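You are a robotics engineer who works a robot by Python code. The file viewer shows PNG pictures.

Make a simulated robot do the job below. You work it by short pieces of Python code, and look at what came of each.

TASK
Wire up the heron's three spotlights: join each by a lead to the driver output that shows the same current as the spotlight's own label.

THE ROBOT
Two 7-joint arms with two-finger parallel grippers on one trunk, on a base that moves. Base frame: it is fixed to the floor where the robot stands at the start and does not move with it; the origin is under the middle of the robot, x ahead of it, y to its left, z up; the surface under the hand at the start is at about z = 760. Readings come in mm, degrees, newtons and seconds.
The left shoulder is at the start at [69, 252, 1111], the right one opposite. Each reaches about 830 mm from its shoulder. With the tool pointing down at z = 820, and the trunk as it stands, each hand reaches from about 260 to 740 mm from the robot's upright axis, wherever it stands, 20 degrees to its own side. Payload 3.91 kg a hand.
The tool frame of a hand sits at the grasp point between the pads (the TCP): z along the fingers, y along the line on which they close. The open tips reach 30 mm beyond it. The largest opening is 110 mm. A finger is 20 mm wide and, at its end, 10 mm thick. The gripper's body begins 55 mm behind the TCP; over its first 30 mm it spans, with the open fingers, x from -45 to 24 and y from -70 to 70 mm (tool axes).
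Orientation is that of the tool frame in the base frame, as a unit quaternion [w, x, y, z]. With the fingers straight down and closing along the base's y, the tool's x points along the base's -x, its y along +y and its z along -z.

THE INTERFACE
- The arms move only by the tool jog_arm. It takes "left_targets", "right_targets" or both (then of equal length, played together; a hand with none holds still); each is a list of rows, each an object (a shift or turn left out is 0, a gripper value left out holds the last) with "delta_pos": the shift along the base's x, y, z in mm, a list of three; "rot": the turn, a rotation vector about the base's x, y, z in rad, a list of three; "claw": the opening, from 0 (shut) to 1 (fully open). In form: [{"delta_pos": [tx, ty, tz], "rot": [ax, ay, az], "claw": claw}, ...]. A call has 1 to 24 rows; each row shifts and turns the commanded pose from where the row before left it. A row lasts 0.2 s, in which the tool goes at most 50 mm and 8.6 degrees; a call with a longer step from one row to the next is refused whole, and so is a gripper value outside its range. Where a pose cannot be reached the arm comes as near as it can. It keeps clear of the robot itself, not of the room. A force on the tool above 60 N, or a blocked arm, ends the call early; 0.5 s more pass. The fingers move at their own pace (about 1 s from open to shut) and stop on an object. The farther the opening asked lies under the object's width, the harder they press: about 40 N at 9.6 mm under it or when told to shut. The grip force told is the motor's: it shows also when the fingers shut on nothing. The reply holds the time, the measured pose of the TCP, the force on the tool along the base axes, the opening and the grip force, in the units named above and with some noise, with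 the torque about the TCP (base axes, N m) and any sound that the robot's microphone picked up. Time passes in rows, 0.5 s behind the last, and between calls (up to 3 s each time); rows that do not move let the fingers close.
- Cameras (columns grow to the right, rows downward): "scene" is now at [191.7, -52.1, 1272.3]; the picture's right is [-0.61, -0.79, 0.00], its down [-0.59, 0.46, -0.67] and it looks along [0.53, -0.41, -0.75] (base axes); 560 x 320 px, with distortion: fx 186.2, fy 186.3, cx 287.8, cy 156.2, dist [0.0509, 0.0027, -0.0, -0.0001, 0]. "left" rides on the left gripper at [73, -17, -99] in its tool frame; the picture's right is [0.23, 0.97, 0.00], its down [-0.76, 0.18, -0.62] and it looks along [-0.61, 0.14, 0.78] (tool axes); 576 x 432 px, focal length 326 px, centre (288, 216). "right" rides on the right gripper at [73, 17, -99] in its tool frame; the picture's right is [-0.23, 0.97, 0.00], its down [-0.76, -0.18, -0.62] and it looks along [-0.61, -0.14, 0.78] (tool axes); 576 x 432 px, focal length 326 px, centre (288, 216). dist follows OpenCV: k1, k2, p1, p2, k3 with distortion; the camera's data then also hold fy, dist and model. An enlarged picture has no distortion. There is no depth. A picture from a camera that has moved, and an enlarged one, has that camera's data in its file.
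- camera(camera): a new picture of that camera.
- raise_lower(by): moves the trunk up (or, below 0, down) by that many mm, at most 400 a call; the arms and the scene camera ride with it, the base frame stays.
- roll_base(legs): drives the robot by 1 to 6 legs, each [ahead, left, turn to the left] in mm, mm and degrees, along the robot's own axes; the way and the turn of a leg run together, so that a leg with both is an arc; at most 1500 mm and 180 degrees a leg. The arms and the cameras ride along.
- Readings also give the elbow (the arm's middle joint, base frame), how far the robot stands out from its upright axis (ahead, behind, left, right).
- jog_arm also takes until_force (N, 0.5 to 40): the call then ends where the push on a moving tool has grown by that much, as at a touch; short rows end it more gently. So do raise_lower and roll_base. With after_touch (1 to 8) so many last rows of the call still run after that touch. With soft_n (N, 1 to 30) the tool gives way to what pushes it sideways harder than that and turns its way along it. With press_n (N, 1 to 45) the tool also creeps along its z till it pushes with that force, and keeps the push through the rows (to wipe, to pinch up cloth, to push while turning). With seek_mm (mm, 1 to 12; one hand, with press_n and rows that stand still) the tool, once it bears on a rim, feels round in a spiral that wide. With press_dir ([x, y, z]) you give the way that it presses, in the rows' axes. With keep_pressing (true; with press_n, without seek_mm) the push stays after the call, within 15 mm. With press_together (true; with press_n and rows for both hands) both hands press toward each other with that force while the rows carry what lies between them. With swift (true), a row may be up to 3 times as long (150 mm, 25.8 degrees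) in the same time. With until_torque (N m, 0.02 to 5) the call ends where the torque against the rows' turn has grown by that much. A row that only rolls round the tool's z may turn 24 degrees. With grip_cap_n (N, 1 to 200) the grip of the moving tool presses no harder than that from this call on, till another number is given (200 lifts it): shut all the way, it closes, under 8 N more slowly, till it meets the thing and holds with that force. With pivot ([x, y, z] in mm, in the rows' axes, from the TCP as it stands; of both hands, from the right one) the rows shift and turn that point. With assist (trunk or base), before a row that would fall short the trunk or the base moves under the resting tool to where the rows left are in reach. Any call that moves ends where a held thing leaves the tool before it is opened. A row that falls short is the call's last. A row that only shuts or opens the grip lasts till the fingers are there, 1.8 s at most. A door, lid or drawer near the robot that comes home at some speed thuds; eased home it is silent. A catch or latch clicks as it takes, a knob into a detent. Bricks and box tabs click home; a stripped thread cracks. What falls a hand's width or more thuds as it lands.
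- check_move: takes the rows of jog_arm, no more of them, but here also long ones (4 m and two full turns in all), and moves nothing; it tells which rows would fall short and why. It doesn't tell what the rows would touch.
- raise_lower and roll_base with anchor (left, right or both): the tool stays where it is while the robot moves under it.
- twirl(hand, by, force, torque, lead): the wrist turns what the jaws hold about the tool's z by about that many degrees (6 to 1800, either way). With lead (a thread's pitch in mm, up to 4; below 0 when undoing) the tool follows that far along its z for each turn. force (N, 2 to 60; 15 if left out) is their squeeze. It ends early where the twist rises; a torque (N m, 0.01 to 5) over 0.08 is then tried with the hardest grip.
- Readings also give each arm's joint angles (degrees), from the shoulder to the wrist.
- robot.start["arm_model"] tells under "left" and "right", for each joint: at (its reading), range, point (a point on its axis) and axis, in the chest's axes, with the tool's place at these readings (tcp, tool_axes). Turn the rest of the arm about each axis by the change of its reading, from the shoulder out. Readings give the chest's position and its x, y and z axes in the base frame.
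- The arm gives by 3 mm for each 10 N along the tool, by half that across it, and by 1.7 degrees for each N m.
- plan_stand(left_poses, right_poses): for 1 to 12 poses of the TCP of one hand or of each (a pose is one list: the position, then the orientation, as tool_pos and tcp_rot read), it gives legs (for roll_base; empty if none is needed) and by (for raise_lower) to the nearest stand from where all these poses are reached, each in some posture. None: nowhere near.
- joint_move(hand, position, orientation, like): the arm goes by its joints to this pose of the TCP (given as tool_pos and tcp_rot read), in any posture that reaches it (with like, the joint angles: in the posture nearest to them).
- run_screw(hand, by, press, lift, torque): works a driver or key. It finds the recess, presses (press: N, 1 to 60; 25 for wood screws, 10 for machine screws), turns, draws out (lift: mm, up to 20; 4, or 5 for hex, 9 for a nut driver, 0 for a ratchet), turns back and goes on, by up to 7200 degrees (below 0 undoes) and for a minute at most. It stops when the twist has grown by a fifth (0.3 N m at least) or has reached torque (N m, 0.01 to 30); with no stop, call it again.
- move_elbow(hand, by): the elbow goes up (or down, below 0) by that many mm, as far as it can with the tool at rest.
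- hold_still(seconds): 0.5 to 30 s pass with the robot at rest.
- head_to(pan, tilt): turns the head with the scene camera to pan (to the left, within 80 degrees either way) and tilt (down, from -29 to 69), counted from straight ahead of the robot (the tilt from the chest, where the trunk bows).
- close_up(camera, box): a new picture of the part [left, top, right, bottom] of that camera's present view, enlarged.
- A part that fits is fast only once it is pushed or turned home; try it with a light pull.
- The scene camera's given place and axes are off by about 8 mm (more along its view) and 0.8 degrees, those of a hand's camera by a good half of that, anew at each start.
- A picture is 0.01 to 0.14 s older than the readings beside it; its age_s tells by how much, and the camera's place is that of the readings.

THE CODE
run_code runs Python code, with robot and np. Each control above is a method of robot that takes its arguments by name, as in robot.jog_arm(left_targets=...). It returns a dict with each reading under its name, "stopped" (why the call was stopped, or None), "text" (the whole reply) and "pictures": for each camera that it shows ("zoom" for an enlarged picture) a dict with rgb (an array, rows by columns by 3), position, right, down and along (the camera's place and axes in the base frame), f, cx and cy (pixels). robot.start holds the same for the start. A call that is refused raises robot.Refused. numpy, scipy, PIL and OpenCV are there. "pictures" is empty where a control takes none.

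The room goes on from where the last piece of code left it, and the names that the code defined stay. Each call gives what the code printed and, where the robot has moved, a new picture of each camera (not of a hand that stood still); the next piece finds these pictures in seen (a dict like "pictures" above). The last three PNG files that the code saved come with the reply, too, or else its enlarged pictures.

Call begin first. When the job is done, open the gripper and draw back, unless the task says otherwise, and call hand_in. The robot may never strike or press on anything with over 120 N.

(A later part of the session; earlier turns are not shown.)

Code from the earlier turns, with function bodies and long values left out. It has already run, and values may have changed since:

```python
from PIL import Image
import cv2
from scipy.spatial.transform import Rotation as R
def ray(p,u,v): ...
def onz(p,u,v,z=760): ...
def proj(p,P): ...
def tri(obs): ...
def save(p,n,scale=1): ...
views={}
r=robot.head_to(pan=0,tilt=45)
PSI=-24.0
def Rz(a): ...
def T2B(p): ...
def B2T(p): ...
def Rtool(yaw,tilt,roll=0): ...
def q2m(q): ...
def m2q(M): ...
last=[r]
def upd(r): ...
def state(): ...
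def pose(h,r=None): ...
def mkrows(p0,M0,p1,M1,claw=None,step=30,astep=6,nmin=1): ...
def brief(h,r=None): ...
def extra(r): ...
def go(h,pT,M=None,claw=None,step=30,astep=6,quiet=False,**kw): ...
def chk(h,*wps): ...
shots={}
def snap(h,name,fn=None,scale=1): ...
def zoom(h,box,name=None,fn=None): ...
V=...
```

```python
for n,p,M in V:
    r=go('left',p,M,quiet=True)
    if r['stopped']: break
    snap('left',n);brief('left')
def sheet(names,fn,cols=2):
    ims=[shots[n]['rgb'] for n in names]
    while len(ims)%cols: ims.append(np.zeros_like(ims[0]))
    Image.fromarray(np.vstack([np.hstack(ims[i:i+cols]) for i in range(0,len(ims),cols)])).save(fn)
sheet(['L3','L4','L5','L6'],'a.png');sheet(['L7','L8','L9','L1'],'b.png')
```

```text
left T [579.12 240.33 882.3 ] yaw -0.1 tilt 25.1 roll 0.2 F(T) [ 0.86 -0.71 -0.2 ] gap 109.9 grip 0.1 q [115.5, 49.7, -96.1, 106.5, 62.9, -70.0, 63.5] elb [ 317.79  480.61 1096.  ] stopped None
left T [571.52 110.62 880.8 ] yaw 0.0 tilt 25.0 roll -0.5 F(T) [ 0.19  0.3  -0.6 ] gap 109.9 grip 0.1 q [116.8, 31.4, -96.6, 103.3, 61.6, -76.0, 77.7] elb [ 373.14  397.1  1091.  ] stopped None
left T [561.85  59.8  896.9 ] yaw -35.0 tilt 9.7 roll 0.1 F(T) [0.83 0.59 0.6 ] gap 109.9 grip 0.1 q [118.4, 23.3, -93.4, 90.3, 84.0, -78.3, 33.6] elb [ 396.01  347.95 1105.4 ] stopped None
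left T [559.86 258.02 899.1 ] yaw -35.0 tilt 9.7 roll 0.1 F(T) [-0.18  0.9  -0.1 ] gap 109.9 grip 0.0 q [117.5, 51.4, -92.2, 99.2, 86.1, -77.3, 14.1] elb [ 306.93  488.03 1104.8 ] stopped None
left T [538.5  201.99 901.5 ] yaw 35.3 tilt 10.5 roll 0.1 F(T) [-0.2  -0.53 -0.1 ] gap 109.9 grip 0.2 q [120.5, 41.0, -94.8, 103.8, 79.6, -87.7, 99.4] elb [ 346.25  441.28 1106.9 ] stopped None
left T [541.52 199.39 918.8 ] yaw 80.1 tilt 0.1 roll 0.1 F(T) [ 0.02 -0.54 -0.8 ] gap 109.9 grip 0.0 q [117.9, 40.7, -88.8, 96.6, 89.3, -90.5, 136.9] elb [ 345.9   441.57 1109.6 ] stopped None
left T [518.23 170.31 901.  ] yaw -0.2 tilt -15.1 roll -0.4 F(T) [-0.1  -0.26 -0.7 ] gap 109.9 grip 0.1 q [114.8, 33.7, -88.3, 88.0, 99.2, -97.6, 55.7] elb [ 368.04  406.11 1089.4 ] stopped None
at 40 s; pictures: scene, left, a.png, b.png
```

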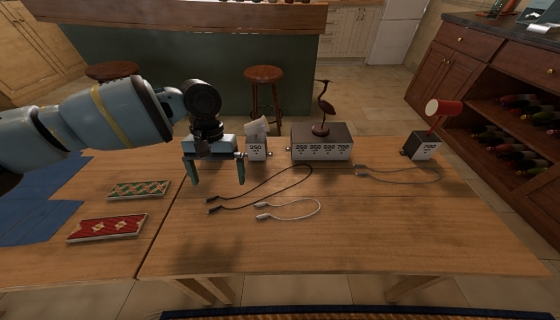

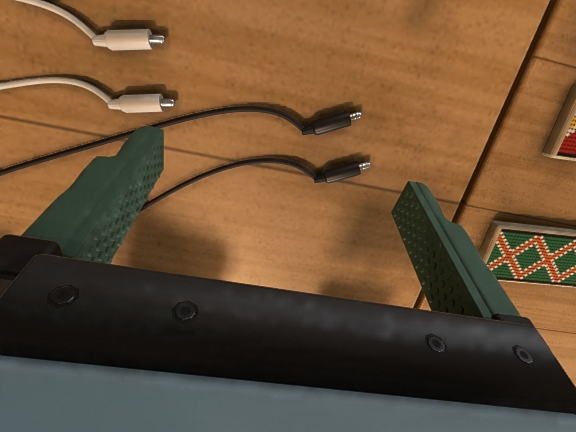

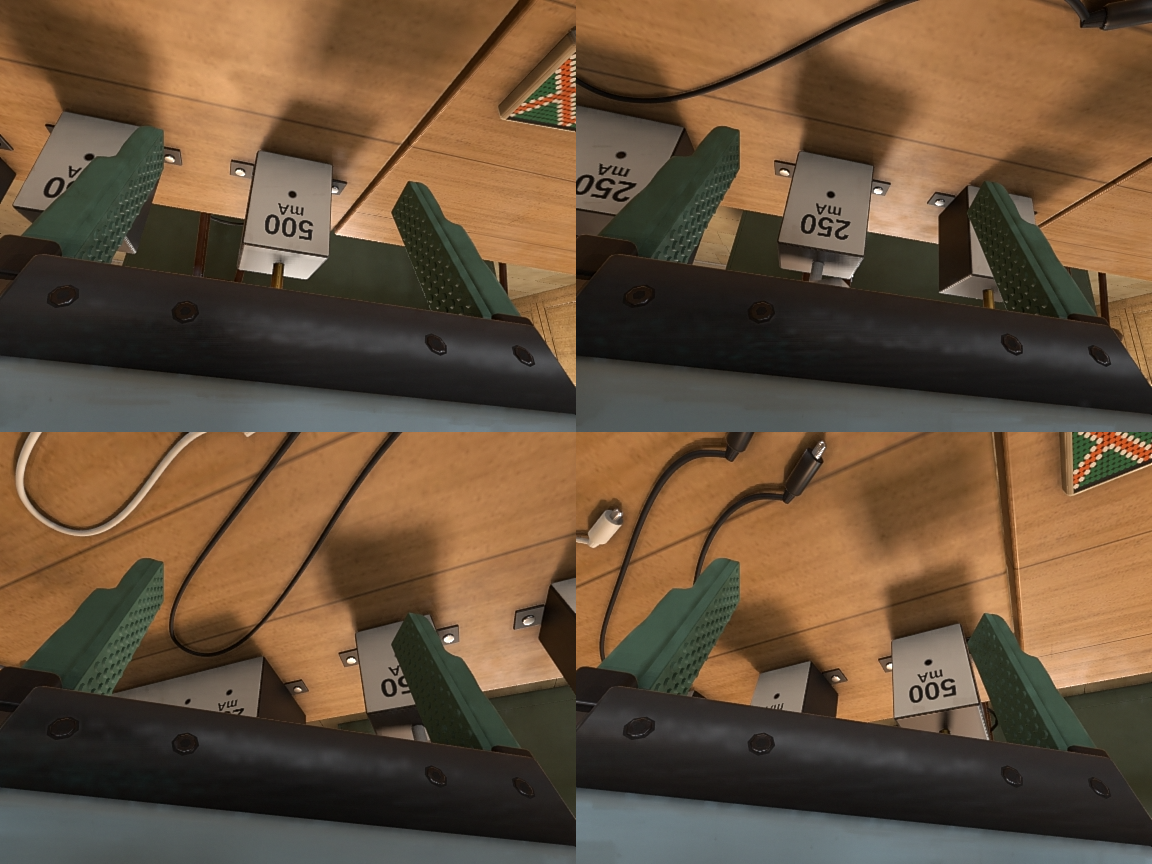

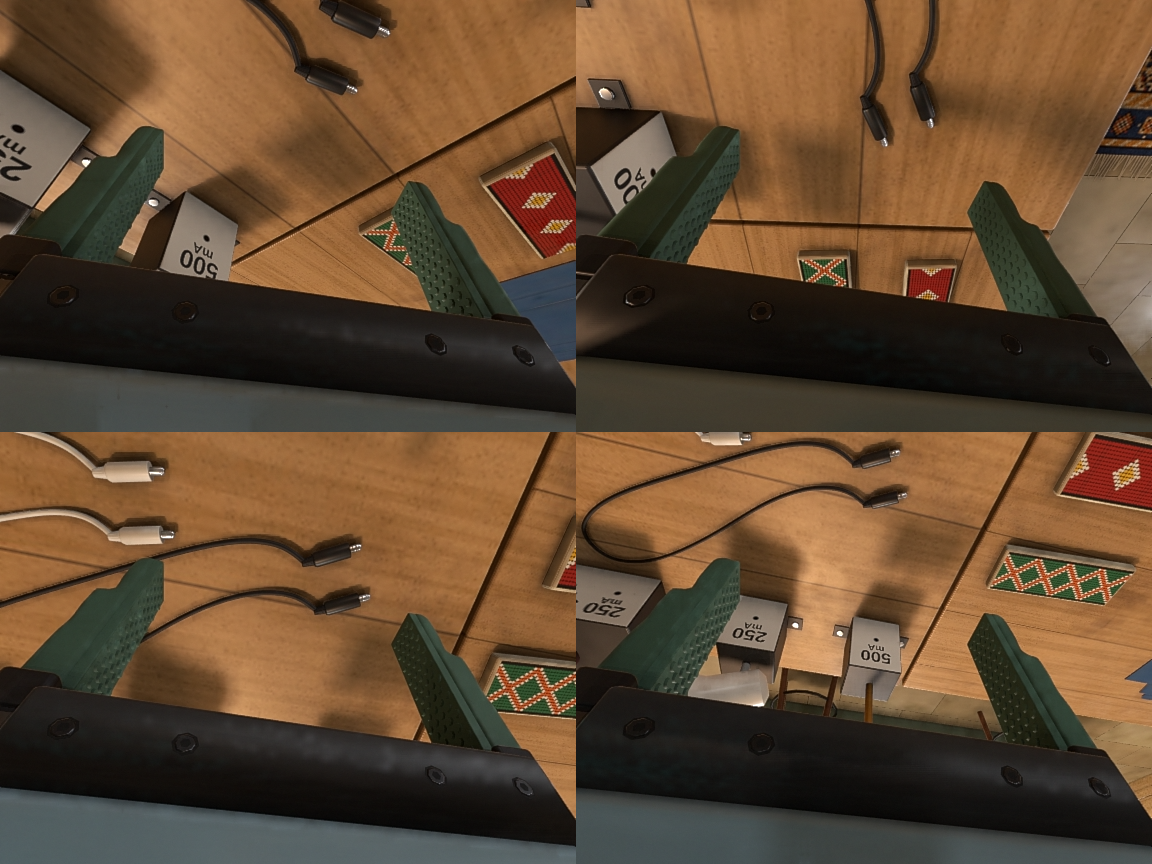

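```python
from scipy.optimize import least_squares
def cen(p,u,v,rad=6,dark=True):
    g=p['rgb'].astype(float).mean(2)
    for it in range(3):
        u0,v0=int(round(u)),int(round(v))
        w=g[v0-rad:v0+rad+1,u0-rad:u0+rad+1]
        yy,xx=np.mgrid[v0-rad:v0+rad+1,u0-rad:u0+rad+1]
        m=(xx-u)**2+(yy-v)**2<=rad*rad
        if dark: bg=np.percentile(w[m],85);fg=w[m].min();k=np.clip((bg-w)/(bg-fg),0,1)
        else: bg=np.percentile(w[m],20);fg=np.percentile(w[m],90);k=np.clip((w-bg)/(fg-bg),0,1)
        k=np.clip((k-0.25)/0.4,0,1)*m
        u,v=(k*xx).sum()/k.sum(),(k*yy).sum()/k.sum()
    return u+0.5,v+0.5
OB={'s500':dict(L1=(300,208),L2=(325,212),L3=(292,194),L6=(352,230),L7=(206,238)),
's250':dict(L1=(179.5,186),L3=(89,157),L4=(255,194),L7=(18,129)),
'd250':dict(L1=(41.5,161),L4=(45,155),L5=(228,260)),
'scA':dict(L1=(219.5,193),L2=(214,188),L3=(170,158),L4=(301,190),L5=(449,205),L6=(260,246),L7=(86,162)),
'scB':dict(L1=(264,201),L2=(274.5,198),L3=(241,171),L4=(363,202),L5=(528,189),L7=(154,202),L8=(30,93)),
'scC':dict(L4=(208,171),L5=(351,228)),
}
obs=[]
for k,d in OB.items():
    for n,(u,v) in d.items():
        dark=not k.startswith('sc')
        uu,vv=cen(shots[n],u,v,rad=(7 if n in('L7','L8','L5','L3','L4') else 5) if dark else (8 if n in('L8',) else 6),dark=dark)
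        obs.append((k,n,uu,vv,0.4 if dark else 0.8))
for k,d in {'bf':dict(L1=(330.5,63),L7=(357,91),L8=(310,146),L9=(369.5,164.5)),'bn':dict(L1=(324,21),L7=(390,33),L8=(355,127),L9=(360.5,115))}.items():
    for n,(u,v) in d.items(): obs.append((k,n,u,v,1.5))
for k in set(o[0] for o in obs):
    X,res=tri([(shots[o[1]],o[2],o[3]) for o in obs if o[0]==k]);print(k,B2T(X),res)
# nominal camera in tool frame
for n in ['L1','L3','L8']:
    p=shots[n];print(p['M'].T@(p['position']-p['tcp']),(p['M'].T@np.c_[p['right'],p['down'],p['along']]).T.ravel())
# orthophotos on the table plane
def ortho(p,x0,x1,y0,y1,z=760,s=2):
    xs=np.arange(x1,x0,-1/s);ys=np.arange(y1,y0,-1/s)
    XX,YY=np.meshgrid(xs,ys,indexing='ij')
    P=np.stack([XX,YY,np.full_like(XX,z)],-1)@Rz(PSI).T-p['position']
    a,b,c=P@p['right'],P@p['down'],P@p['along']
    x=a/c;y=b/c
    if p.get('dist') is not None:
        k=p['dist'];r2=x*x+y*y;ss=1+k[0]*r2+k[1]*r2*r2;x=x*ss;y=y*ss
    u=p['f']*x+p['cx']-0.5;v=p['f']*y+p['cy']-0.5
    u[c<=0]=-100
    return cv2.remap(p['rgb'],u.astype('f'),v.astype('f'),cv2.INTER_CUBIC)
Image.fromarray(np.vstack([np.hstack([ortho(shots[n],420,780,0,450,s=1.2) for n in g]) for g in (['L1','L9'],['L7','L8'])])).save('a.png')
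```

```text
scC [725.16  56.44 776.46] [0.55, 0.55]
scB [737.96 214.69 765.95] [1.93, 1.12, 1.32, 2.58, 3.57, 1.33, 3.86]
s500 [696.89 260.42 803.82] [1.77, 1.28, 0.79, 0.71, 0.82]
s250 [704.81 102.25 799.96] [0.28, 1.42, 0.99, 1.98]
scA [739.62 148.6  765.54] [2.62, 1.65, 0.91, 1.47, 2.18, 1.36, 1.38]
bn [485.07 225.85 773.61] [1.85, 1.24, 1.08, 2.34]
bf [518.89 243.5  774.39] [1.7, 0.77, 1.2, 2.25]
d250 [704.86 -63.18 800.97] [1.17, 0.46, 1.48]
[ 74.47 -16.24 -98.32] [ 0.23  0.97  0.   -0.76  0.18 -0.62 -0.61  0.14  0.78]
[ 73.9  -17.14 -97.91] [ 0.23  0.97  0.   -0.76  0.18 -0.62 -0.61  0.14  0.78]
[ 72.62 -15.02 -98.99] [ 0.23  0.97 -0.   -0.76  0.18 -0.62 -0.61  0.14  0.78]
at 40 s; pictures: a.png
```

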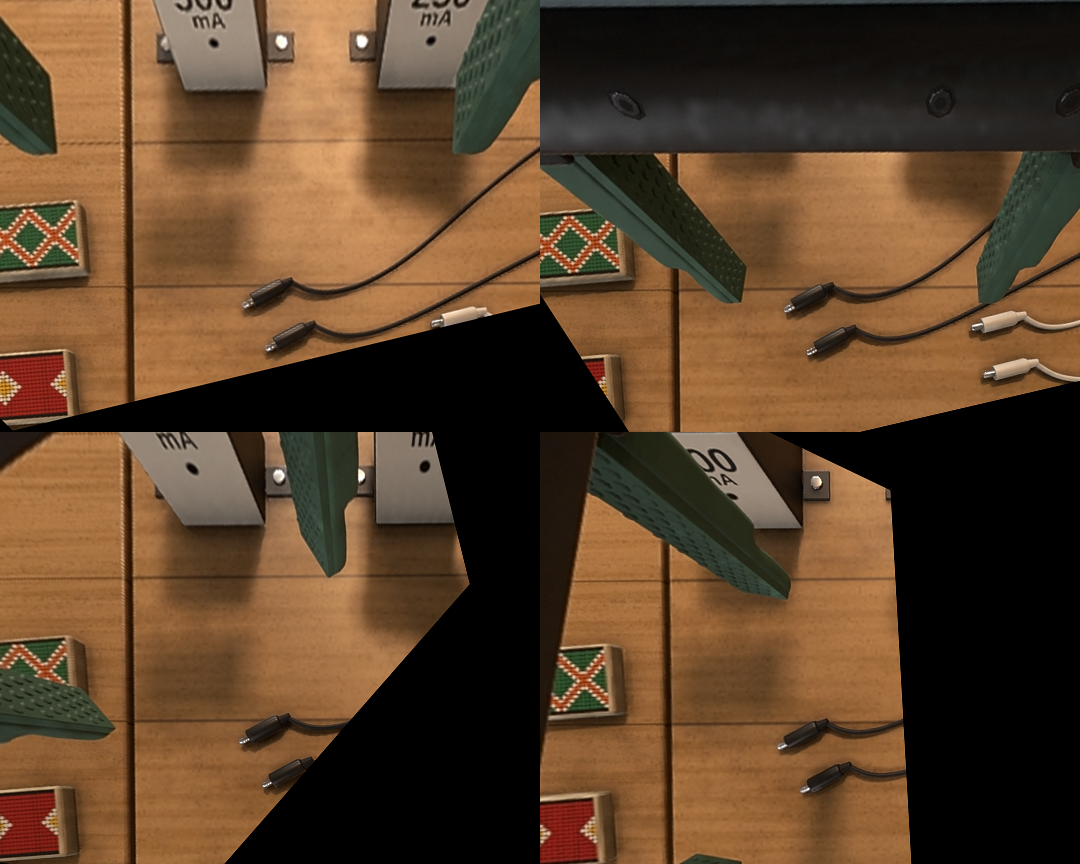

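```python
for i in range(5):
    st=state();c=robot.camera(camera='left');p=c['pictures']['left'];t,M=pose('left')
    print(t,st['left_tcp_rot'],p['position'],p['along'],M.T@(p['position']-t),st['robot x, y, heading'],st['chest position'])
print(c.keys(),c['text'])
def corr(p,x):
    C=np.c_[p['right'],p['down'],p['along']]
    u_,_,vt=np.linalg.svd(C);C=u_@vt
    q=dict(p);q['position']=p['position']+C@x[:3];C2=C@R.from_rotvec(np.radians(x[3:6])).as_matrix()
    q['right'],q['down'],q['along']=C2.T;return q
def BA(obs,x0=None,ps=0.5,rs=0.08,verbose=True):
    keys=sorted(set(o[0] for o in obs));names=sorted(set(o[1] for o in obs))
    X0=np.array([tri([(shots[o[1]],o[2],o[3]) for o in obs if o[0]==k])[0] for k in keys])
    nk=len(keys)
    def f(z):
        x=z[:6];X=z[6:6+3*nk].reshape(-1,3);E=z[6+3*nk:].reshape(-1,6)
        cams={n:corr(shots[n],x+E[i]) for i,n in enumerate(names)}
        r=[(proj(cams[o[1]],X[keys.index(o[0])])-o[2:4])/o[4] for o in obs]
        return np.r_[np.ravel(r),x[:3]/4,x[3:]/0.5,(E/np.array([ps]*3+[rs]*3)).ravel()]
    s=least_squares(f,np.r_[np.zeros(6),X0.ravel(),np.zeros(6*len(names))],loss='soft_l1',f_scale=2)
    cov=np.linalg.inv(s.jac.T@s.jac);sd=np.sqrt(np.diag(cov))
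    X=s.x[6:6+3*nk].reshape(-1,3)
    if verbose:
        print('cam',s.x[:6],'sd',sd[:6],'rms',np.sqrt(np.mean(s.fun[:2*len(obs)]**2)))
        for i,k in enumerate(keys): print(k,B2T(X[i]),sd[6+3*i:9+3*i])
    return s.x[:6],{k:B2T(X[i]) for i,k in enumerate(keys)},s
xL,PT,s=BA(obs)
for o,e in zip(obs,s.fun[:2*len(obs)].reshape(-1,2)): print(o[0],o[1],e*o[4],end='; ')
```

```text
[542.7 -55.2 901. ] [-0.129, 0.208, 0.969, 0.024] [ 494.6  -51.7 1014.4] [ 0.4  -0.03 -0.91] [ 73.22 -17.32 -97.59] [1.8, 2.8, -24.9] [46.4, -21.4, 1120.0]
[542.8 -55.2 901.1] [-0.129, 0.208, 0.969, 0.024] [ 494.6  -51.7 1014.4] [ 0.4  -0.03 -0.91] [ 73.28 -17.36 -97.47] [1.8, 2.8, -24.9] [46.4, -21.5, 1120.0]
[542.8 -55.1 901.1] [-0.129, 0.208, 0.969, 0.024] [ 494.6  -51.7 1014.4] [ 0.4  -0.03 -0.91] [ 73.25 -17.45 -97.48] [1.8, 2.8, -24.9] [46.4, -21.5, 1120.0]
[542.8 -55.1 901. ] [-0.13, 0.207, 0.969, 0.025] [ 494.6  -51.7 1014.4] [ 0.4  -0.03 -0.91] [ 73.54 -17.17 -97.42] [1.8, 2.8, -24.9] [46.4, -21.5, 1120.0]
[542.8 -55.2 901.1] [-0.129, 0.207, 0.969, 0.024] [ 494.6  -51.7 1014.4] [ 0.4  -0.03 -0.91] [ 73.32 -17.24 -97.46] [1.8, 2.8, -24.9] [46.4, -21.5, 1120.0]
dict_keys(['stopped', 'text', 'taken', 'pictures']) taken
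cam [-0.87 -1.25 -3.51  0.18  0.09  0.16] sd [1.16 1.58 1.3  0.2  0.21 0.19] rms 0.4789680642440555
bf [518.   244.89 766.51] [1.31 1.3  3.76]
bn [482.72 226.56 765.8 ] [0.93 1.21 3.63]
d250 [700.84 -63.95 800.41] [1.92 3.07 2.55]
s250 [701.1  100.54 799.46] [1.16 1.07 1.98]
s500 [698.6  260.35 799.93] [1.21 1.01 1.88]
scA [737.19 147.54 764.36] [1.52 1.17 2.14]
scB [737.79 213.75 763.78] [1.64 1.08 2.28]
scC [732.53  54.67 768.36] [6.07 4.03 5.34]
s500 L1 [-0.17 -0.09]; s500 L2 [-0.03  0.18]; s500 L3 [-0.11  0.13]; s500 L6 [ 0.12 -0.14]; s500 L7 [ 0.14 -0.11]; s250 L1 [0.01 0.3 ]; s250 L3 [-0.02 -0.66]; s250 L4 [0.07 0.26]; s250 L7 [-0.08  0.09]; d250 L1 [ 0.12 -0.06]; d250 L4 [-0.01 -0.03]; d250 L5 [-0.05  0.11]; scA L1 [-0.2  -0.89]; scA L2 [-0.25  0.33]; scA L3 [0.05 0.86]; scA L4 [-0.14 -0.93]; scA L5 [-0.54  0.23]; scA L6 [-0.16  0.17]; scA L7 [0.99 0.54]; scB L1 [-0.03 -0.02]; scB L2 [-0.19  0.44]; scB L3 [-0.    0.25]; scB L4 [ 0.5  -0.62]; scB L5 [ 0.29 -0.19]; scB L7 [-0.28 -0.14]; scB L8 [-0.1  -0.24]; scC L4 [0.09 0.01]; scC L5 [-0.1   0.03]; bf L1 [-0.25 -0.53]; bf L7 [-0.29  0.02]; bf L8 [ 0.26 -0.32]; bf L9 [0.71 0.52]; bn L1 [-0.59 -1.29]; bn L7 [-1.05  0.72]; bn L8 [ 0.43 -0.24]; bn L9 [ 1.02 -0.13];
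at 43 s; pictures: scene
```

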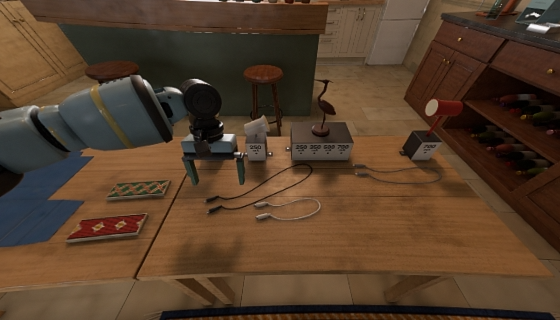

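```python
def onx(p,u,v,x):
    o,d=ray(p,u,v);o=B2T(o);d=B2T(d);return o+d*(x-o[0])/d[0]
pd=views['d']
for n,(u,v,x) in dict(top250=(511,287,700),bot250=(513,321,700),topdrv=(645,286,700),botdrvL=(586,320,700),botdrvR=(698,320,700),head250c=(511,255,737),head500c=(407,216,737),head700c=(890,215,737),heron=(650,165,750),s700=(858,306,700),d250=(603,307,700),d350=(630,307,700),d500=(657,307,700),d700=(684,307,700),s250=(513,307,700),s500=(423,307,700)).items():
    print(n,onx(pd,u/2,v/2,x))
r=upd(robot.jog_arm(left_targets=[{'claw':0.12}]));brief('left')
snap('left','Lc')
zoom('left',[200,90,380,300],'Lcz','a.png')
zoom('scene',[170,120,260,200],None,'b.png')
zoom('scene',[230,105,290,170],None,'c.png')
```

```text
top250 [700.   100.43 853.57]
bot250 [700.   107.06 768.89]
topdrv [ 700.   -131.17  852.69]
botdrvL [700.   -30.61 769.33]
botdrvR [ 700.   -242.71  765.99]
head250c [737.    99.34 893.89]
head500c [737.   250.32 968.63]
head700c [ 737.   -500.5   959.35]
heron [ 750.   -120.15 1041.74]
s700 [ 700.   -519.19  798.27]
d250 [700.   -61.01 803.11]
d350 [ 700.   -110.43  802.35]
d500 [ 700.   -159.85  801.58]
d700 [ 700.   -209.19  800.8 ]
s250 [700.   102.71 805.58]
s500 [700.   262.76 807.92]
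left T [518.23 170.31 901.  ] yaw -0.1 tilt -15.1 roll -0.4 F(T) [-0.19 -0.3   0.5 ] gap 13.6 grip 0.0 q [114.8, 33.7, -88.3, 88.0, 99.2, -97.6, 55.8] elb [ 368.04  406.11 1089.4 ] stopped None
at 44 s; pictures: scene, left, a.png, b.png, c.png
```

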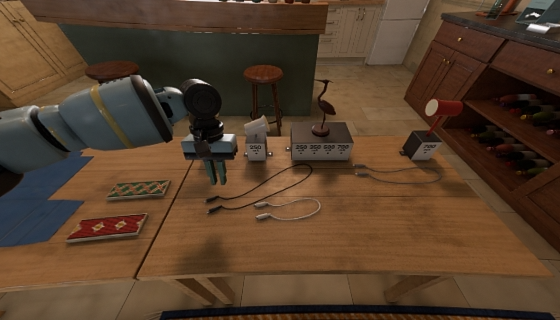

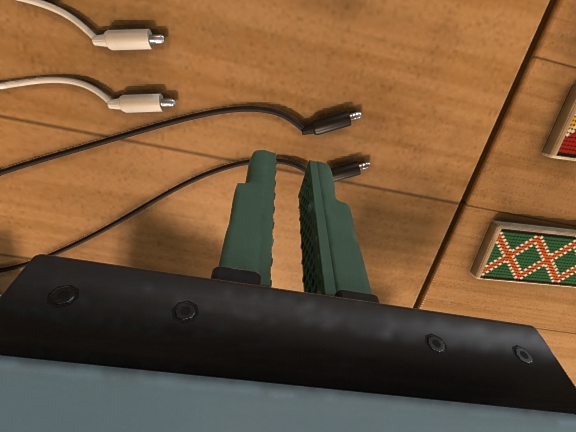

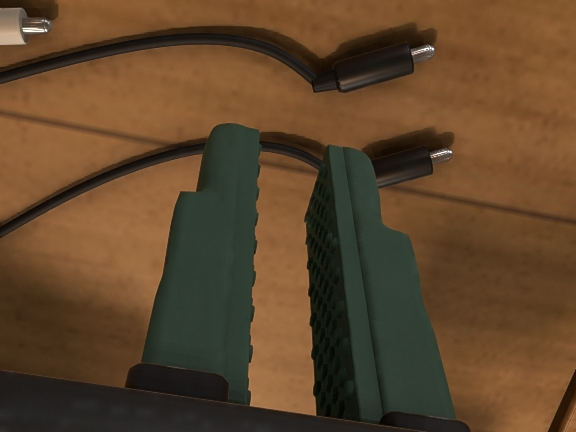

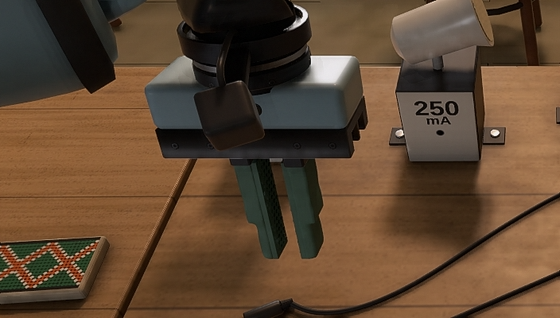

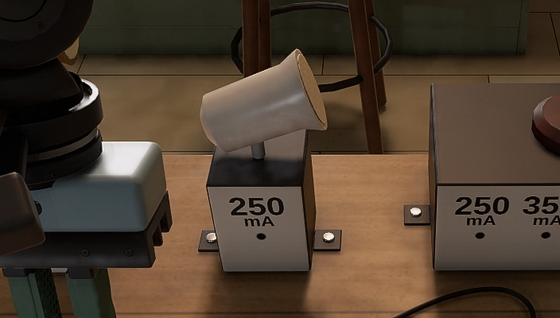

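```python
for n,(u,v) in dict(legL1=(415,611),legL2=(462,609),legR=(782,605),rug1=(325,625),rug2=(1105,628),cab1=(812,197),cab2=(1118,482)).items():
    print(n,B2T(onz(pd,u/2,v/2,0)))
for n,(u,v) in dict(edgeL=(275,556),edgeR=(1103,551),backR=(850,275)).items():
    print(n,B2T(onz(pd,u/2,v/2,760)))
def grid(img,x0,x1,y0,y1,s,step=10,lab=20):
    img=np.ascontiguousarray(img);ov=img.copy()
    for x in np.arange(np.ceil(x0/step)*step,x1,step):
        r_=int(round((x1-x)*s));cv2.line(ov,(0,r_),(img.shape[1],r_),(0,255,255),1)
    for y in np.arange(np.ceil(y0/step)*step,y1,step):
        c_=int(round((y1-y)*s));cv2.line(ov,(c_,0),(c_,img.shape[0]),(0,255,255),1)
    img=cv2.addWeighted(img,0.8,ov,0.2,0)
    for x in np.arange(np.ceil(x0/lab)*lab,x1,lab): cv2.putText(img,'%d'%x,(2,int((x1-x)*s)-2),0,0.4,(255,255,0),1)
    for y in np.arange(np.ceil(y0/lab)*lab,y1,lab): cv2.putText(img,'%d'%y,(int((y1-y)*s)+2,12),0,0.4,(255,255,0),1)
    return img
def top(p,x0,x1,y0,y1,z=766,s=8,step=10,lab=20,cal=True):
    if cal and p.get('hand')=='left': p=corr(p,xL)
    return grid(ortho(p,x0,x1,y0,y1,z,s),x0,x1,y0,y1,s,step,lab)
go('left',[520,200,880],Rtool(0,-15),claw=1)
snap('left','L10')
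zoom('left',[220,60,380,180],'L10z','a.png')
Image.fromarray(top(shots['L10z'],470,560,160,260)).save('b.png')
Image.fromarray(top(pd,330,800,-650,350,z=762,s=1.2,step=50,lab=100)).save('c.png')
```

```text
legL1 [385.17 416.95   0.  ]
legL2 [384.57 294.84   0.  ]
legR [ 385.3  -553.19    0.  ]
rug1 [368.92 635.83   0.  ]
rug2 [  371.29 -1309.61     0.  ]
cab1 [ 2571.78 -1644.98     0.  ]
cab2 [  718.96 -1696.62     0.  ]
edgeL [338.9  340.88 760.  ]
edgeR [ 342.18 -597.43  760.  ]
backR [ 832.9  -594.83  760.  ]
left T [522.13 199.41 881.1 ] yaw -0.1 tilt -15.2 roll 0.0 F(T) [0.06 0.36 0.9 ] gap 102.1 grip 1.9 q [112.9, 36.9, -88.9, 87.9, 97.2, -96.7, 52.3] elb [ 357.42  422.83 1082.5 ] stopped None
  >> left joints allow a turn about the tool's z of: [220.0, -120.0]
at 46 s; pictures: scene, left, a.png, b.png, c.png
```

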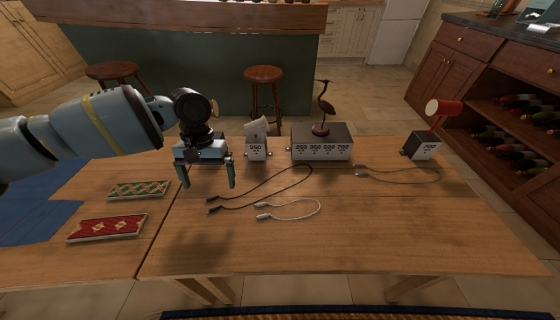

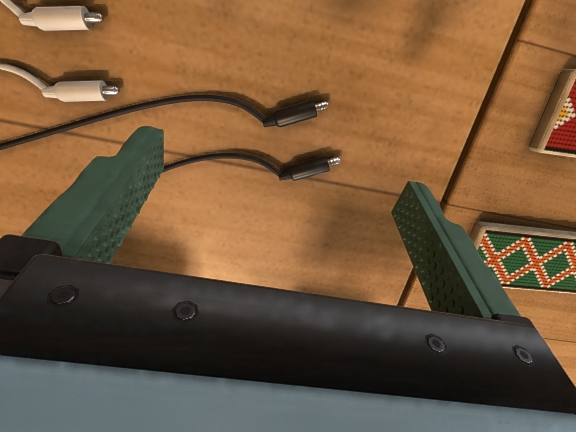

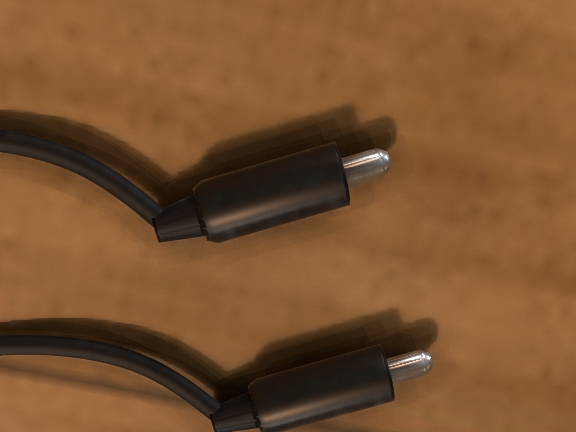

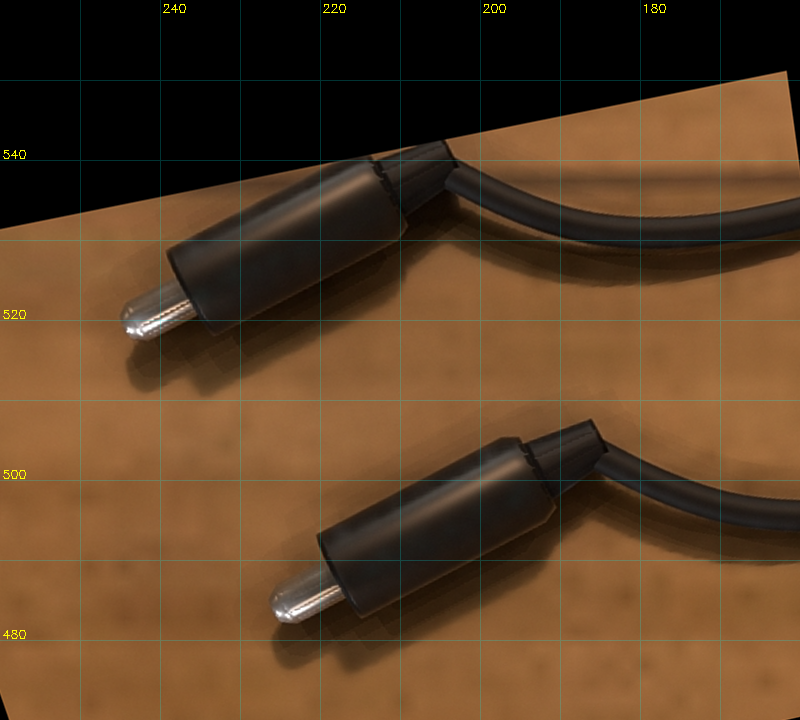

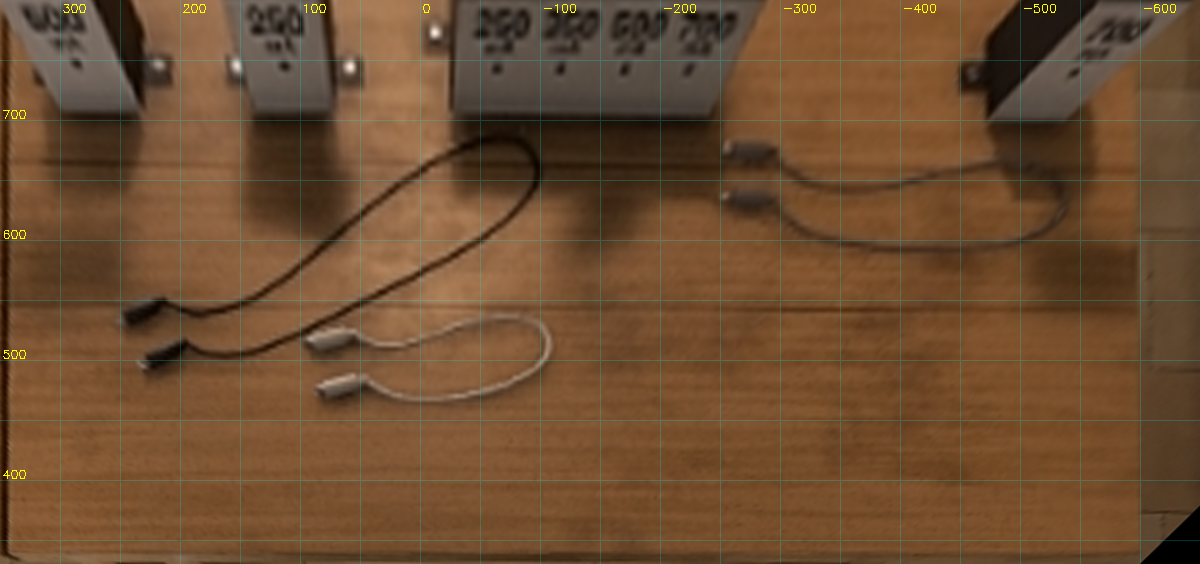

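```python
go('left',[520,260,900],Rtool(0,10))
r=upd(robot.roll_base(legs=[[0,-130,0]]));brief('left');extra(r);print(r['robot x, y, heading'],B2T(r['robot x, y, heading'][:2]+[0]))
TL=22
chk('left',([530,215,880],Rtool(116,TL)),([533,212,790],Rtool(116,TL)),([533,212,860],Rtool(116,TL)),([600,0,850],Rtool(0,TL)),([672,-160,826],Rtool(0,TL)),([600,0,850],Rtool(0,TL)),([672,260,826],Rtool(0,TL)))
chk('left',([500,60,880],Rtool(105,TL)),([515,60,790],Rtool(105,TL)),([475,50,790],Rtool(105,TL)))
```

```text
left T [517.5  258.98 899.4 ] yaw 0.4 tilt 10.3 roll 0.0 F(T) [ 0.15  0.4  -0.3 ] gap 109.8 grip 0.2 q [115.1, 54.7, -89.2, 111.4, 78.1, -83.3, 58.5] elb [ 293.71  502.5  1094.2 ] stopped None
  >> left joints allow a turn about the tool's z of: [230.0, -110.0]
left T [515.22 131.09 900.2 ] yaw 0.3 tilt 10.2 roll 0.0 F(T) [ 0.26 -0.1   1.1 ] gap 109.8 grip 0.0 q [115.1, 54.6, -89.1, 111.3, 78.3, -83.4, 58.5] elb [ 291.15  373.51 1094.6 ] stopped None
[-53.4, -116.3, -24.9] [  -1.48 -127.97    0.  ]
every row is in reach
every row is in reach
at 49 s; pictures: scene, right, left
```

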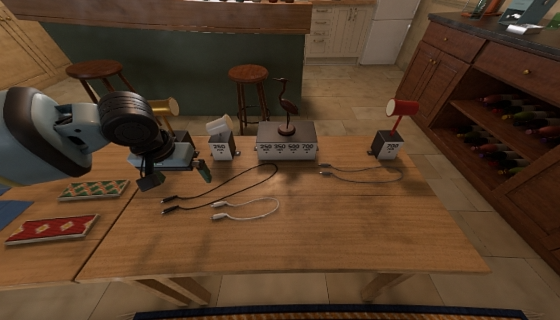

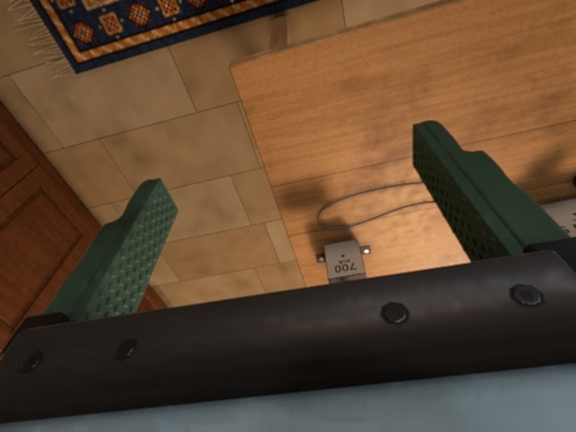

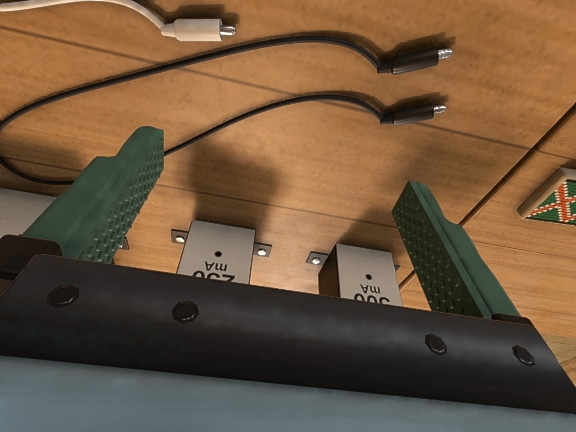

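```python
PT.update(d350=np.array([700,-113,800.]),d500=np.array([700,-162,800.]),d700=np.array([700,-211,800.]))
def inview(u,v): # free part of the left picture with the fingers open
    if not(12<u<564 and 12<v<432): return False
    if v>245+(u-35)*0.14: return False
    for poly in ([(128,120),(172,120),(172,175),(112,275),(10,245),(88,150)],[(405,172),(432,178),(480,240),(530,320),(425,320),(385,210)]):
        if cv2.pointPolygonTest(np.array(poly,np.float32),(float(u),float(v)),True)>-5: return False
    return True
def find_socket(p,u,v,rad):
    g=cv2.GaussianBlur(p['rgb'].astype(np.float32).mean(2),(0,0),1.5)
    bg=np.median(g[max(0,int(v-3*rad)):int(v+3*rad),max(0,int(u-3*rad)):int(u+3*rad)])
    m=(g<bg*0.6).astype(np.uint8)
    cs,_=cv2.findContours(m,cv2.RETR_EXTERNAL,cv2.CHAIN_APPROX_NONE)
    best=None
    for c in cs:
        if len(c)<20: continue
        (cu,cv_),(a,b),ang=cv2.fitEllipse(c);A=cv2.contourArea(c)
        if abs(A/(np.pi*a*b/4+1e-6)-1)>0.08 or not(1.2*rad<max(a,b)<3.6*rad): continue
        d=np.hypot(cu-u,cv_-v)
        if d<4*rad and(best is None or d<best[0]): best=(d,cu+0.5,cv_+0.5,a,b)
    return best
def socks(name,keys,half=48):
    p=snap('left',name);pc=corr(p,xL);out=[]
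    for k in keys:
        u,v=proj(pc,T2B(PT[k]))
        if (T2B(PT[k])-pc['position'])@pc['along']<0 or not inview(u,v): continue
        l=int(np.clip(u-half,0,576-2*half));t=int(np.clip(v-half*.75,0,432-1.5*half))
        z=zoom('left',[l,t,l+2*half,t+1.5*half],name+k);zc=corr(z,xL)
        u,v=proj(zc,T2B(PT[k]));dist=np.linalg.norm(T2B(PT[k])-zc['position'])
        b=find_socket(z,u,v,3.2*z['f']/dist)
        if b is None: print(name,k,'not found');continue
        print(name,k,'on face',onx(zc,b[1],b[2],700),'dia %.1f'%(max(b[3:5])*((T2B(PT[k])-zc['position'])@zc['along'])/z['f']))
        shots[name+k]['fz']=z['f']/p['f']
        # store as an observation in the full picture
        uu=(b[1]-z['cx'])/z['f'];vv=(b[2]-z['cy'])/z['f'];d=z['right']*uu+z['down']*vv+z['along']
        uv=proj(p,p['position']+d*100)
        obs.append((k,name,uv[0],uv[1],0.2));out.append(name+k)
    return out
SK=['s500','s250','d250','d350','d500','d700']
V=[('M1',[610,250,850],Rtool(0,22)),('M2',[590,150,870],Rtool(-40,15)),('M3',[610,90,850],Rtool(0,22)),('M4',[600,-20,870],Rtool(-35,15)),('M5',[600,-140,850],Rtool(0,22)),('M6',[600,-170,880],Rtool(30,12)),('M7',[560,-130,920],Rtool(0,8))]
chk('left',*[(p,M) for _,p,M in V])
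zs=[]
for n,p,M in V:
    r=go('left',p,M,quiet=True)
    if r['stopped']: break
    zs+=socks(n,SK)
sheet(['M2','M4','M5','M6'],'a.png');sheet(zs[:4],'b.png')
```

```text
every row is in reach
M1 s500 on face [700.   260.31 798.93] dia 6.7
M1 s250 on face [700.    99.98 799.8 ] dia 8.1
M2 s500 on face [700.   260.44 799.08] dia 8.4
M2 s250 on face [700.   100.28 799.8 ] dia 6.7
M3 s250 on face [700.    99.36 800.53] dia 6.7
M3 d250 on face [700.   -63.91 801.42] dia 8.0
M4 s250 on face [700.   100.62 800.85] dia 8.4
M4 d250 on face [700.   -63.51 801.73] dia 6.7
M4 d350 on face [ 700.   -112.82  802.07] dia 6.7
M4 d500 on face [ 700.   -162.11  802.27] dia 6.8
M4 d700 on face [ 700.   -211.06  802.6 ] dia 6.9
M5 s250 on face [700.    98.5  800.03] dia 7.6
M5 d250 on face [700.   -66.06 801.07] dia 6.8
M5 d350 on face [ 700.   -115.57  801.42] dia 6.7
M5 d500 on face [ 700.   -164.92  801.72] dia 6.8
M5 d700 on face [ 700.   -214.06  802.07] dia 7.0
M6 d250 on face [700.   -68.6  803.03] dia 6.6
M6 d350 on face [ 700.   -117.78  803.51] dia 6.6
M6 d500 on face [ 700.   -166.69  803.79] dia 6.8
M7 d250 on face [700.   -65.83 802.39] dia 6.7
M7 d350 on face [ 700.   -115.12  802.91] dia 6.6
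M7 d500 on face [ 700.   -164.26  803.21] dia 6.8
M7 d700 on face [ 700.   -213.23  803.72] dia 7.1
at 65 s; pictures: scene, left, a.png, b.png
```

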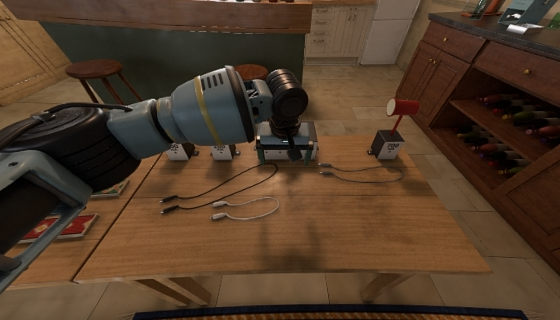

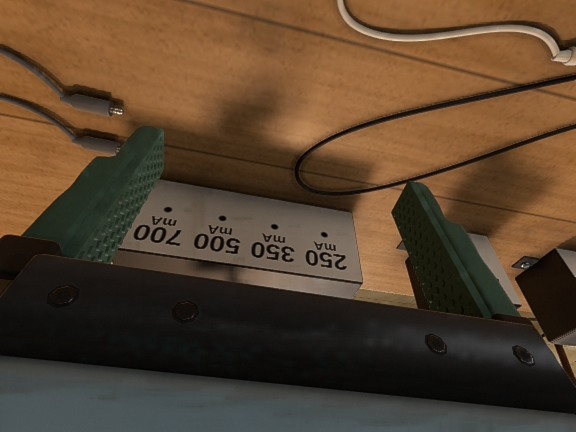

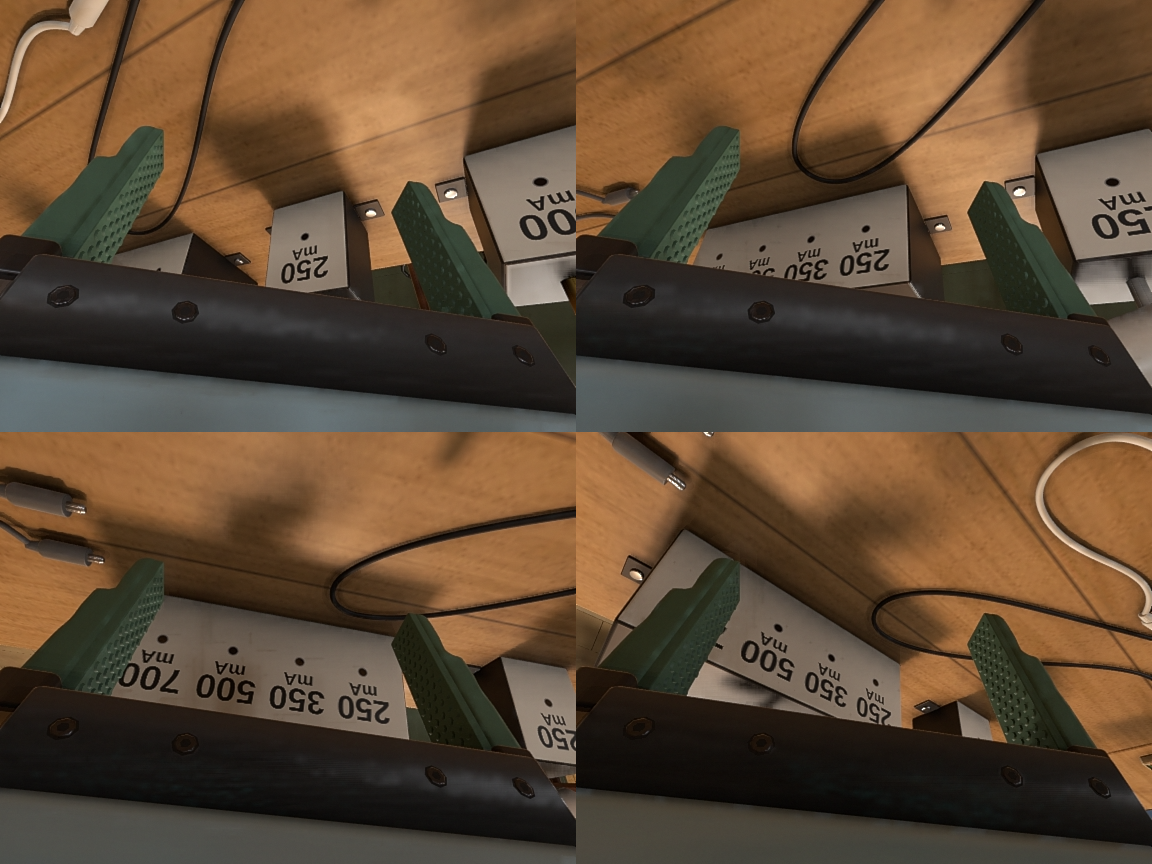

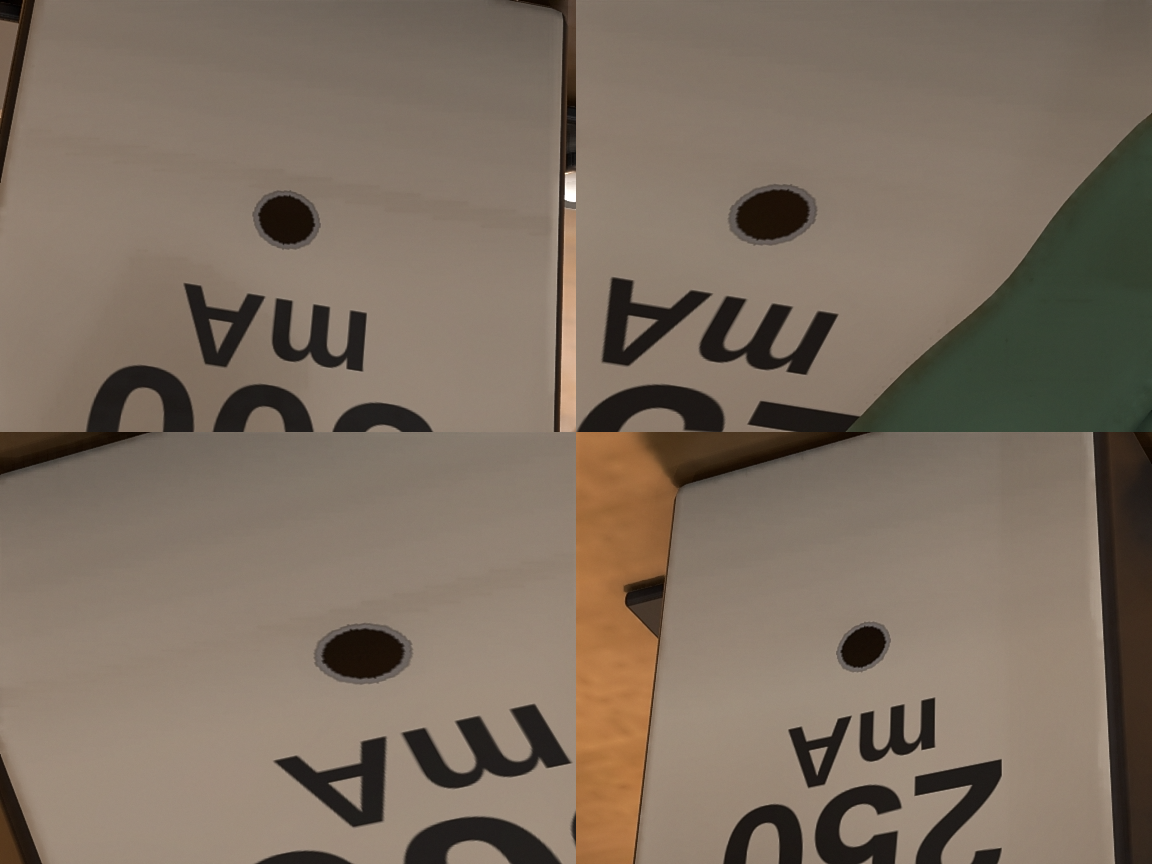

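```python
xL,P2,s=BA(obs);PT.update(P2)
def hv(yaw): a=np.radians(yaw);return np.array([np.cos(a),np.sin(a),0.])
def tipoff(M): return B2T(M@np.array([0,0,30.]))   # TCP -> middle of the finger ends, table frame
BODY=27
def grasp_tcp(front,yaw,ztab=760,lift=0.5,back=15.5,tilt=None):
    # front: middle of the plug body's front face; the middle of the finger ends goes 'back' behind it
    tilt=TL if tilt is None else tilt
    M=Rtool(yaw,tilt);c=np.array([front[0],front[1],0.])-hv(yaw)*back
    c[2]=ztab+lift+10*np.sin(np.radians(tilt))
    return c-tipoff(M),M
g,M=grasp_tcp([523.5,236.2],116)
print(g)
go('left',[540,100,900],Rtool(50,TL),claw=0.27,quiet=True)
go('left',g+[0,0,45],M,claw=0.27)
snap('left','G1')
zoom('left',[190,40,390,190],'G1z','a.png')
Image.fromarray(top(shots['G1z'],480,570,170,270)).save('b.png')
```

```text
cam [-0.25 -2.3  -2.88  0.06  0.12  0.05] sd [0.64 1.28 1.   0.11 0.11 0.07] rms 0.41193815174736936
bf [517.67 244.96 766.05] [1.27 1.24 3.62]
bn [482.48 226.57 765.33] [0.87 1.15 3.5 ]
d250 [702.48 -64.18 799.2 ] [0.56 0.55 1.47]
d350 [ 702.84 -114.14  799.46] [0.64 0.55 1.48]
d500 [ 703.01 -164.03  799.71] [0.71 0.56 1.5 ]
d700 [ 703.32 -213.8   800.  ] [0.81 0.71 1.53]
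s250 [701.19 100.96 798.71] [0.54 0.58 1.52]
s500 [699.07 261.09 798.81] [1.04 0.56 1.56]
scA [737.72 148.1  763.47] [1.36 0.91 1.84]
scB [737.51 214.23 763.26] [1.56 0.68 1.99]
scC [733.49  55.13 767.34] [5.9  3.81 5.1 ]
[535.22 212.17 792.06]
left T [535.71 211.7  837.5 ] yaw 116.4 tilt 22.0 roll 0.0 F(T) [-0.22  0.01 -0.5 ] gap 29.6 grip 0.1 q [103.7, 44.8, -82.8, 86.9, 71.2, -106.3, 158.2] elb [ 323.71  334.81 1042.6 ] stopped None
  >> left joints allow a turn about the tool's z of: [330.0, -10.0]
at 70 s; pictures: scene, left, a.png, b.png
```

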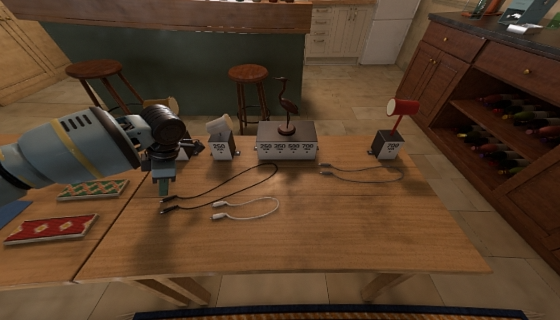

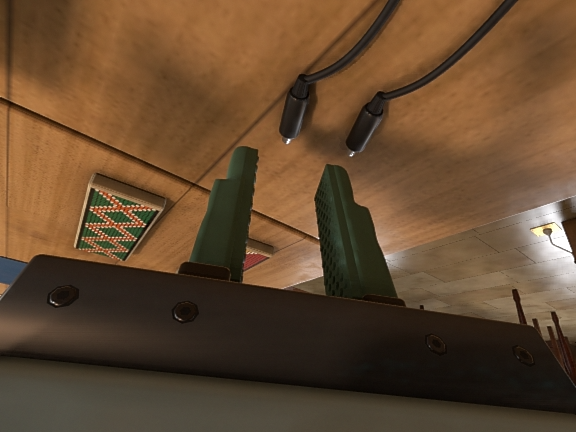

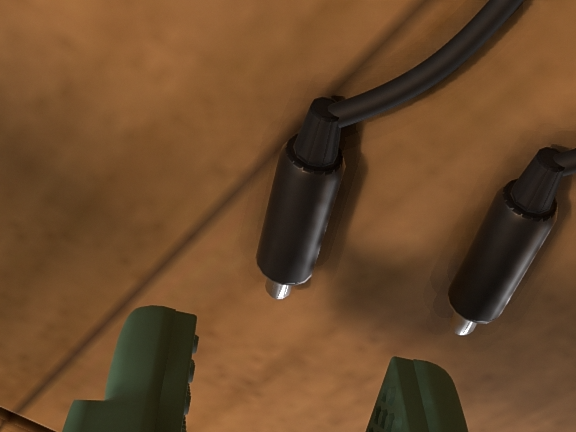

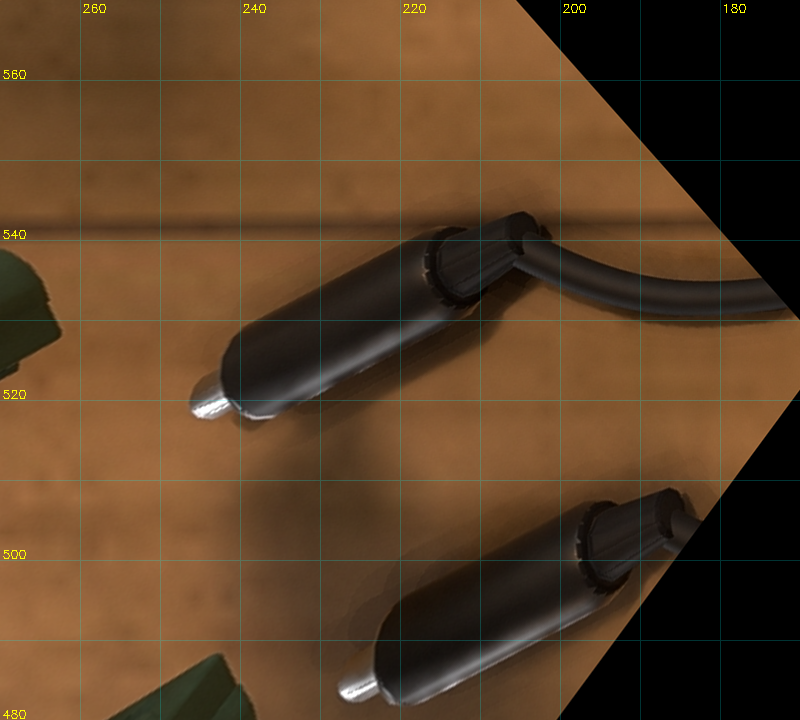

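```python
g,M=grasp_tcp([523.3,236.8],116.8)
go('left',g+[0,0,7],M,step=15)
state();brief('left')
r=upd(robot.jog_arm(left_targets=[{'delta_pos':[0,0,-1.0]}]*12,until_force=2.0));brief('left');extra(r)
snap('left','G2');brief('left')
zoom('left',[210,100,370,220],'G2z','a.png');print(g)
```

```text
left T [537.43 212.02 798.1 ] yaw 116.7 tilt 21.7 roll 0.3 F(T) [ 0.25 -0.32  0.9 ] gap 29.6 grip 0.1 q [100.3, 43.8, -84.4, 83.9, 69.4, -101.5, 157.7] elb [ 325.21  326.5  1026.7 ] stopped None
  >> left joints allow a turn about the tool's z of: [330.0, -10.0]
left T [537.33 211.98 798.6 ] yaw 116.7 tilt 21.7 roll 0.1 F(T) [-0.28 -0.35 -0.5 ] gap 29.6 grip 0.0 q [100.4, 43.9, -84.4, 84.0, 69.4, -101.5, 157.7] elb [ 325.21  326.5  1026.7 ] stopped None
left T [534.18 213.42 792.2 ] yaw 116.7 tilt 21.7 roll 0.1 F(T) [-0.25 -0.66 -0.5 ] gap 29.6 grip 0.0 q [99.5, 43.7, -84.5, 83.8, 68.9, -100.8, 157.9] elb [ 319.68  328.86 1023.9 ] stopped stopped in row 11 (left hand): the force on the tool changed by as much as was asked; the commanded pose now lies on the row's line, as far along as the tool got
  >> left joints allow a turn about the tool's z of: [330.0, -10.0] | stopped in row 11 (left hand): the force on the tool changed by as much as was asked; the commanded pose now lies on the row's line, as far along as the tool got
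left T [534.23 213.55 792.2 ] yaw 116.7 tilt 21.7 roll 0.1 F(T) [-0.75 -0.77 -0.5 ] gap 29.6 grip 0.1 q [99.5, 43.7, -84.5, 83.7, 68.9, -100.8, 157.9] elb [ 319.68  328.86 1023.9 ] stopped None
[535.36 212.93 792.06]
at 75 s; pictures: scene, left, a.png
```

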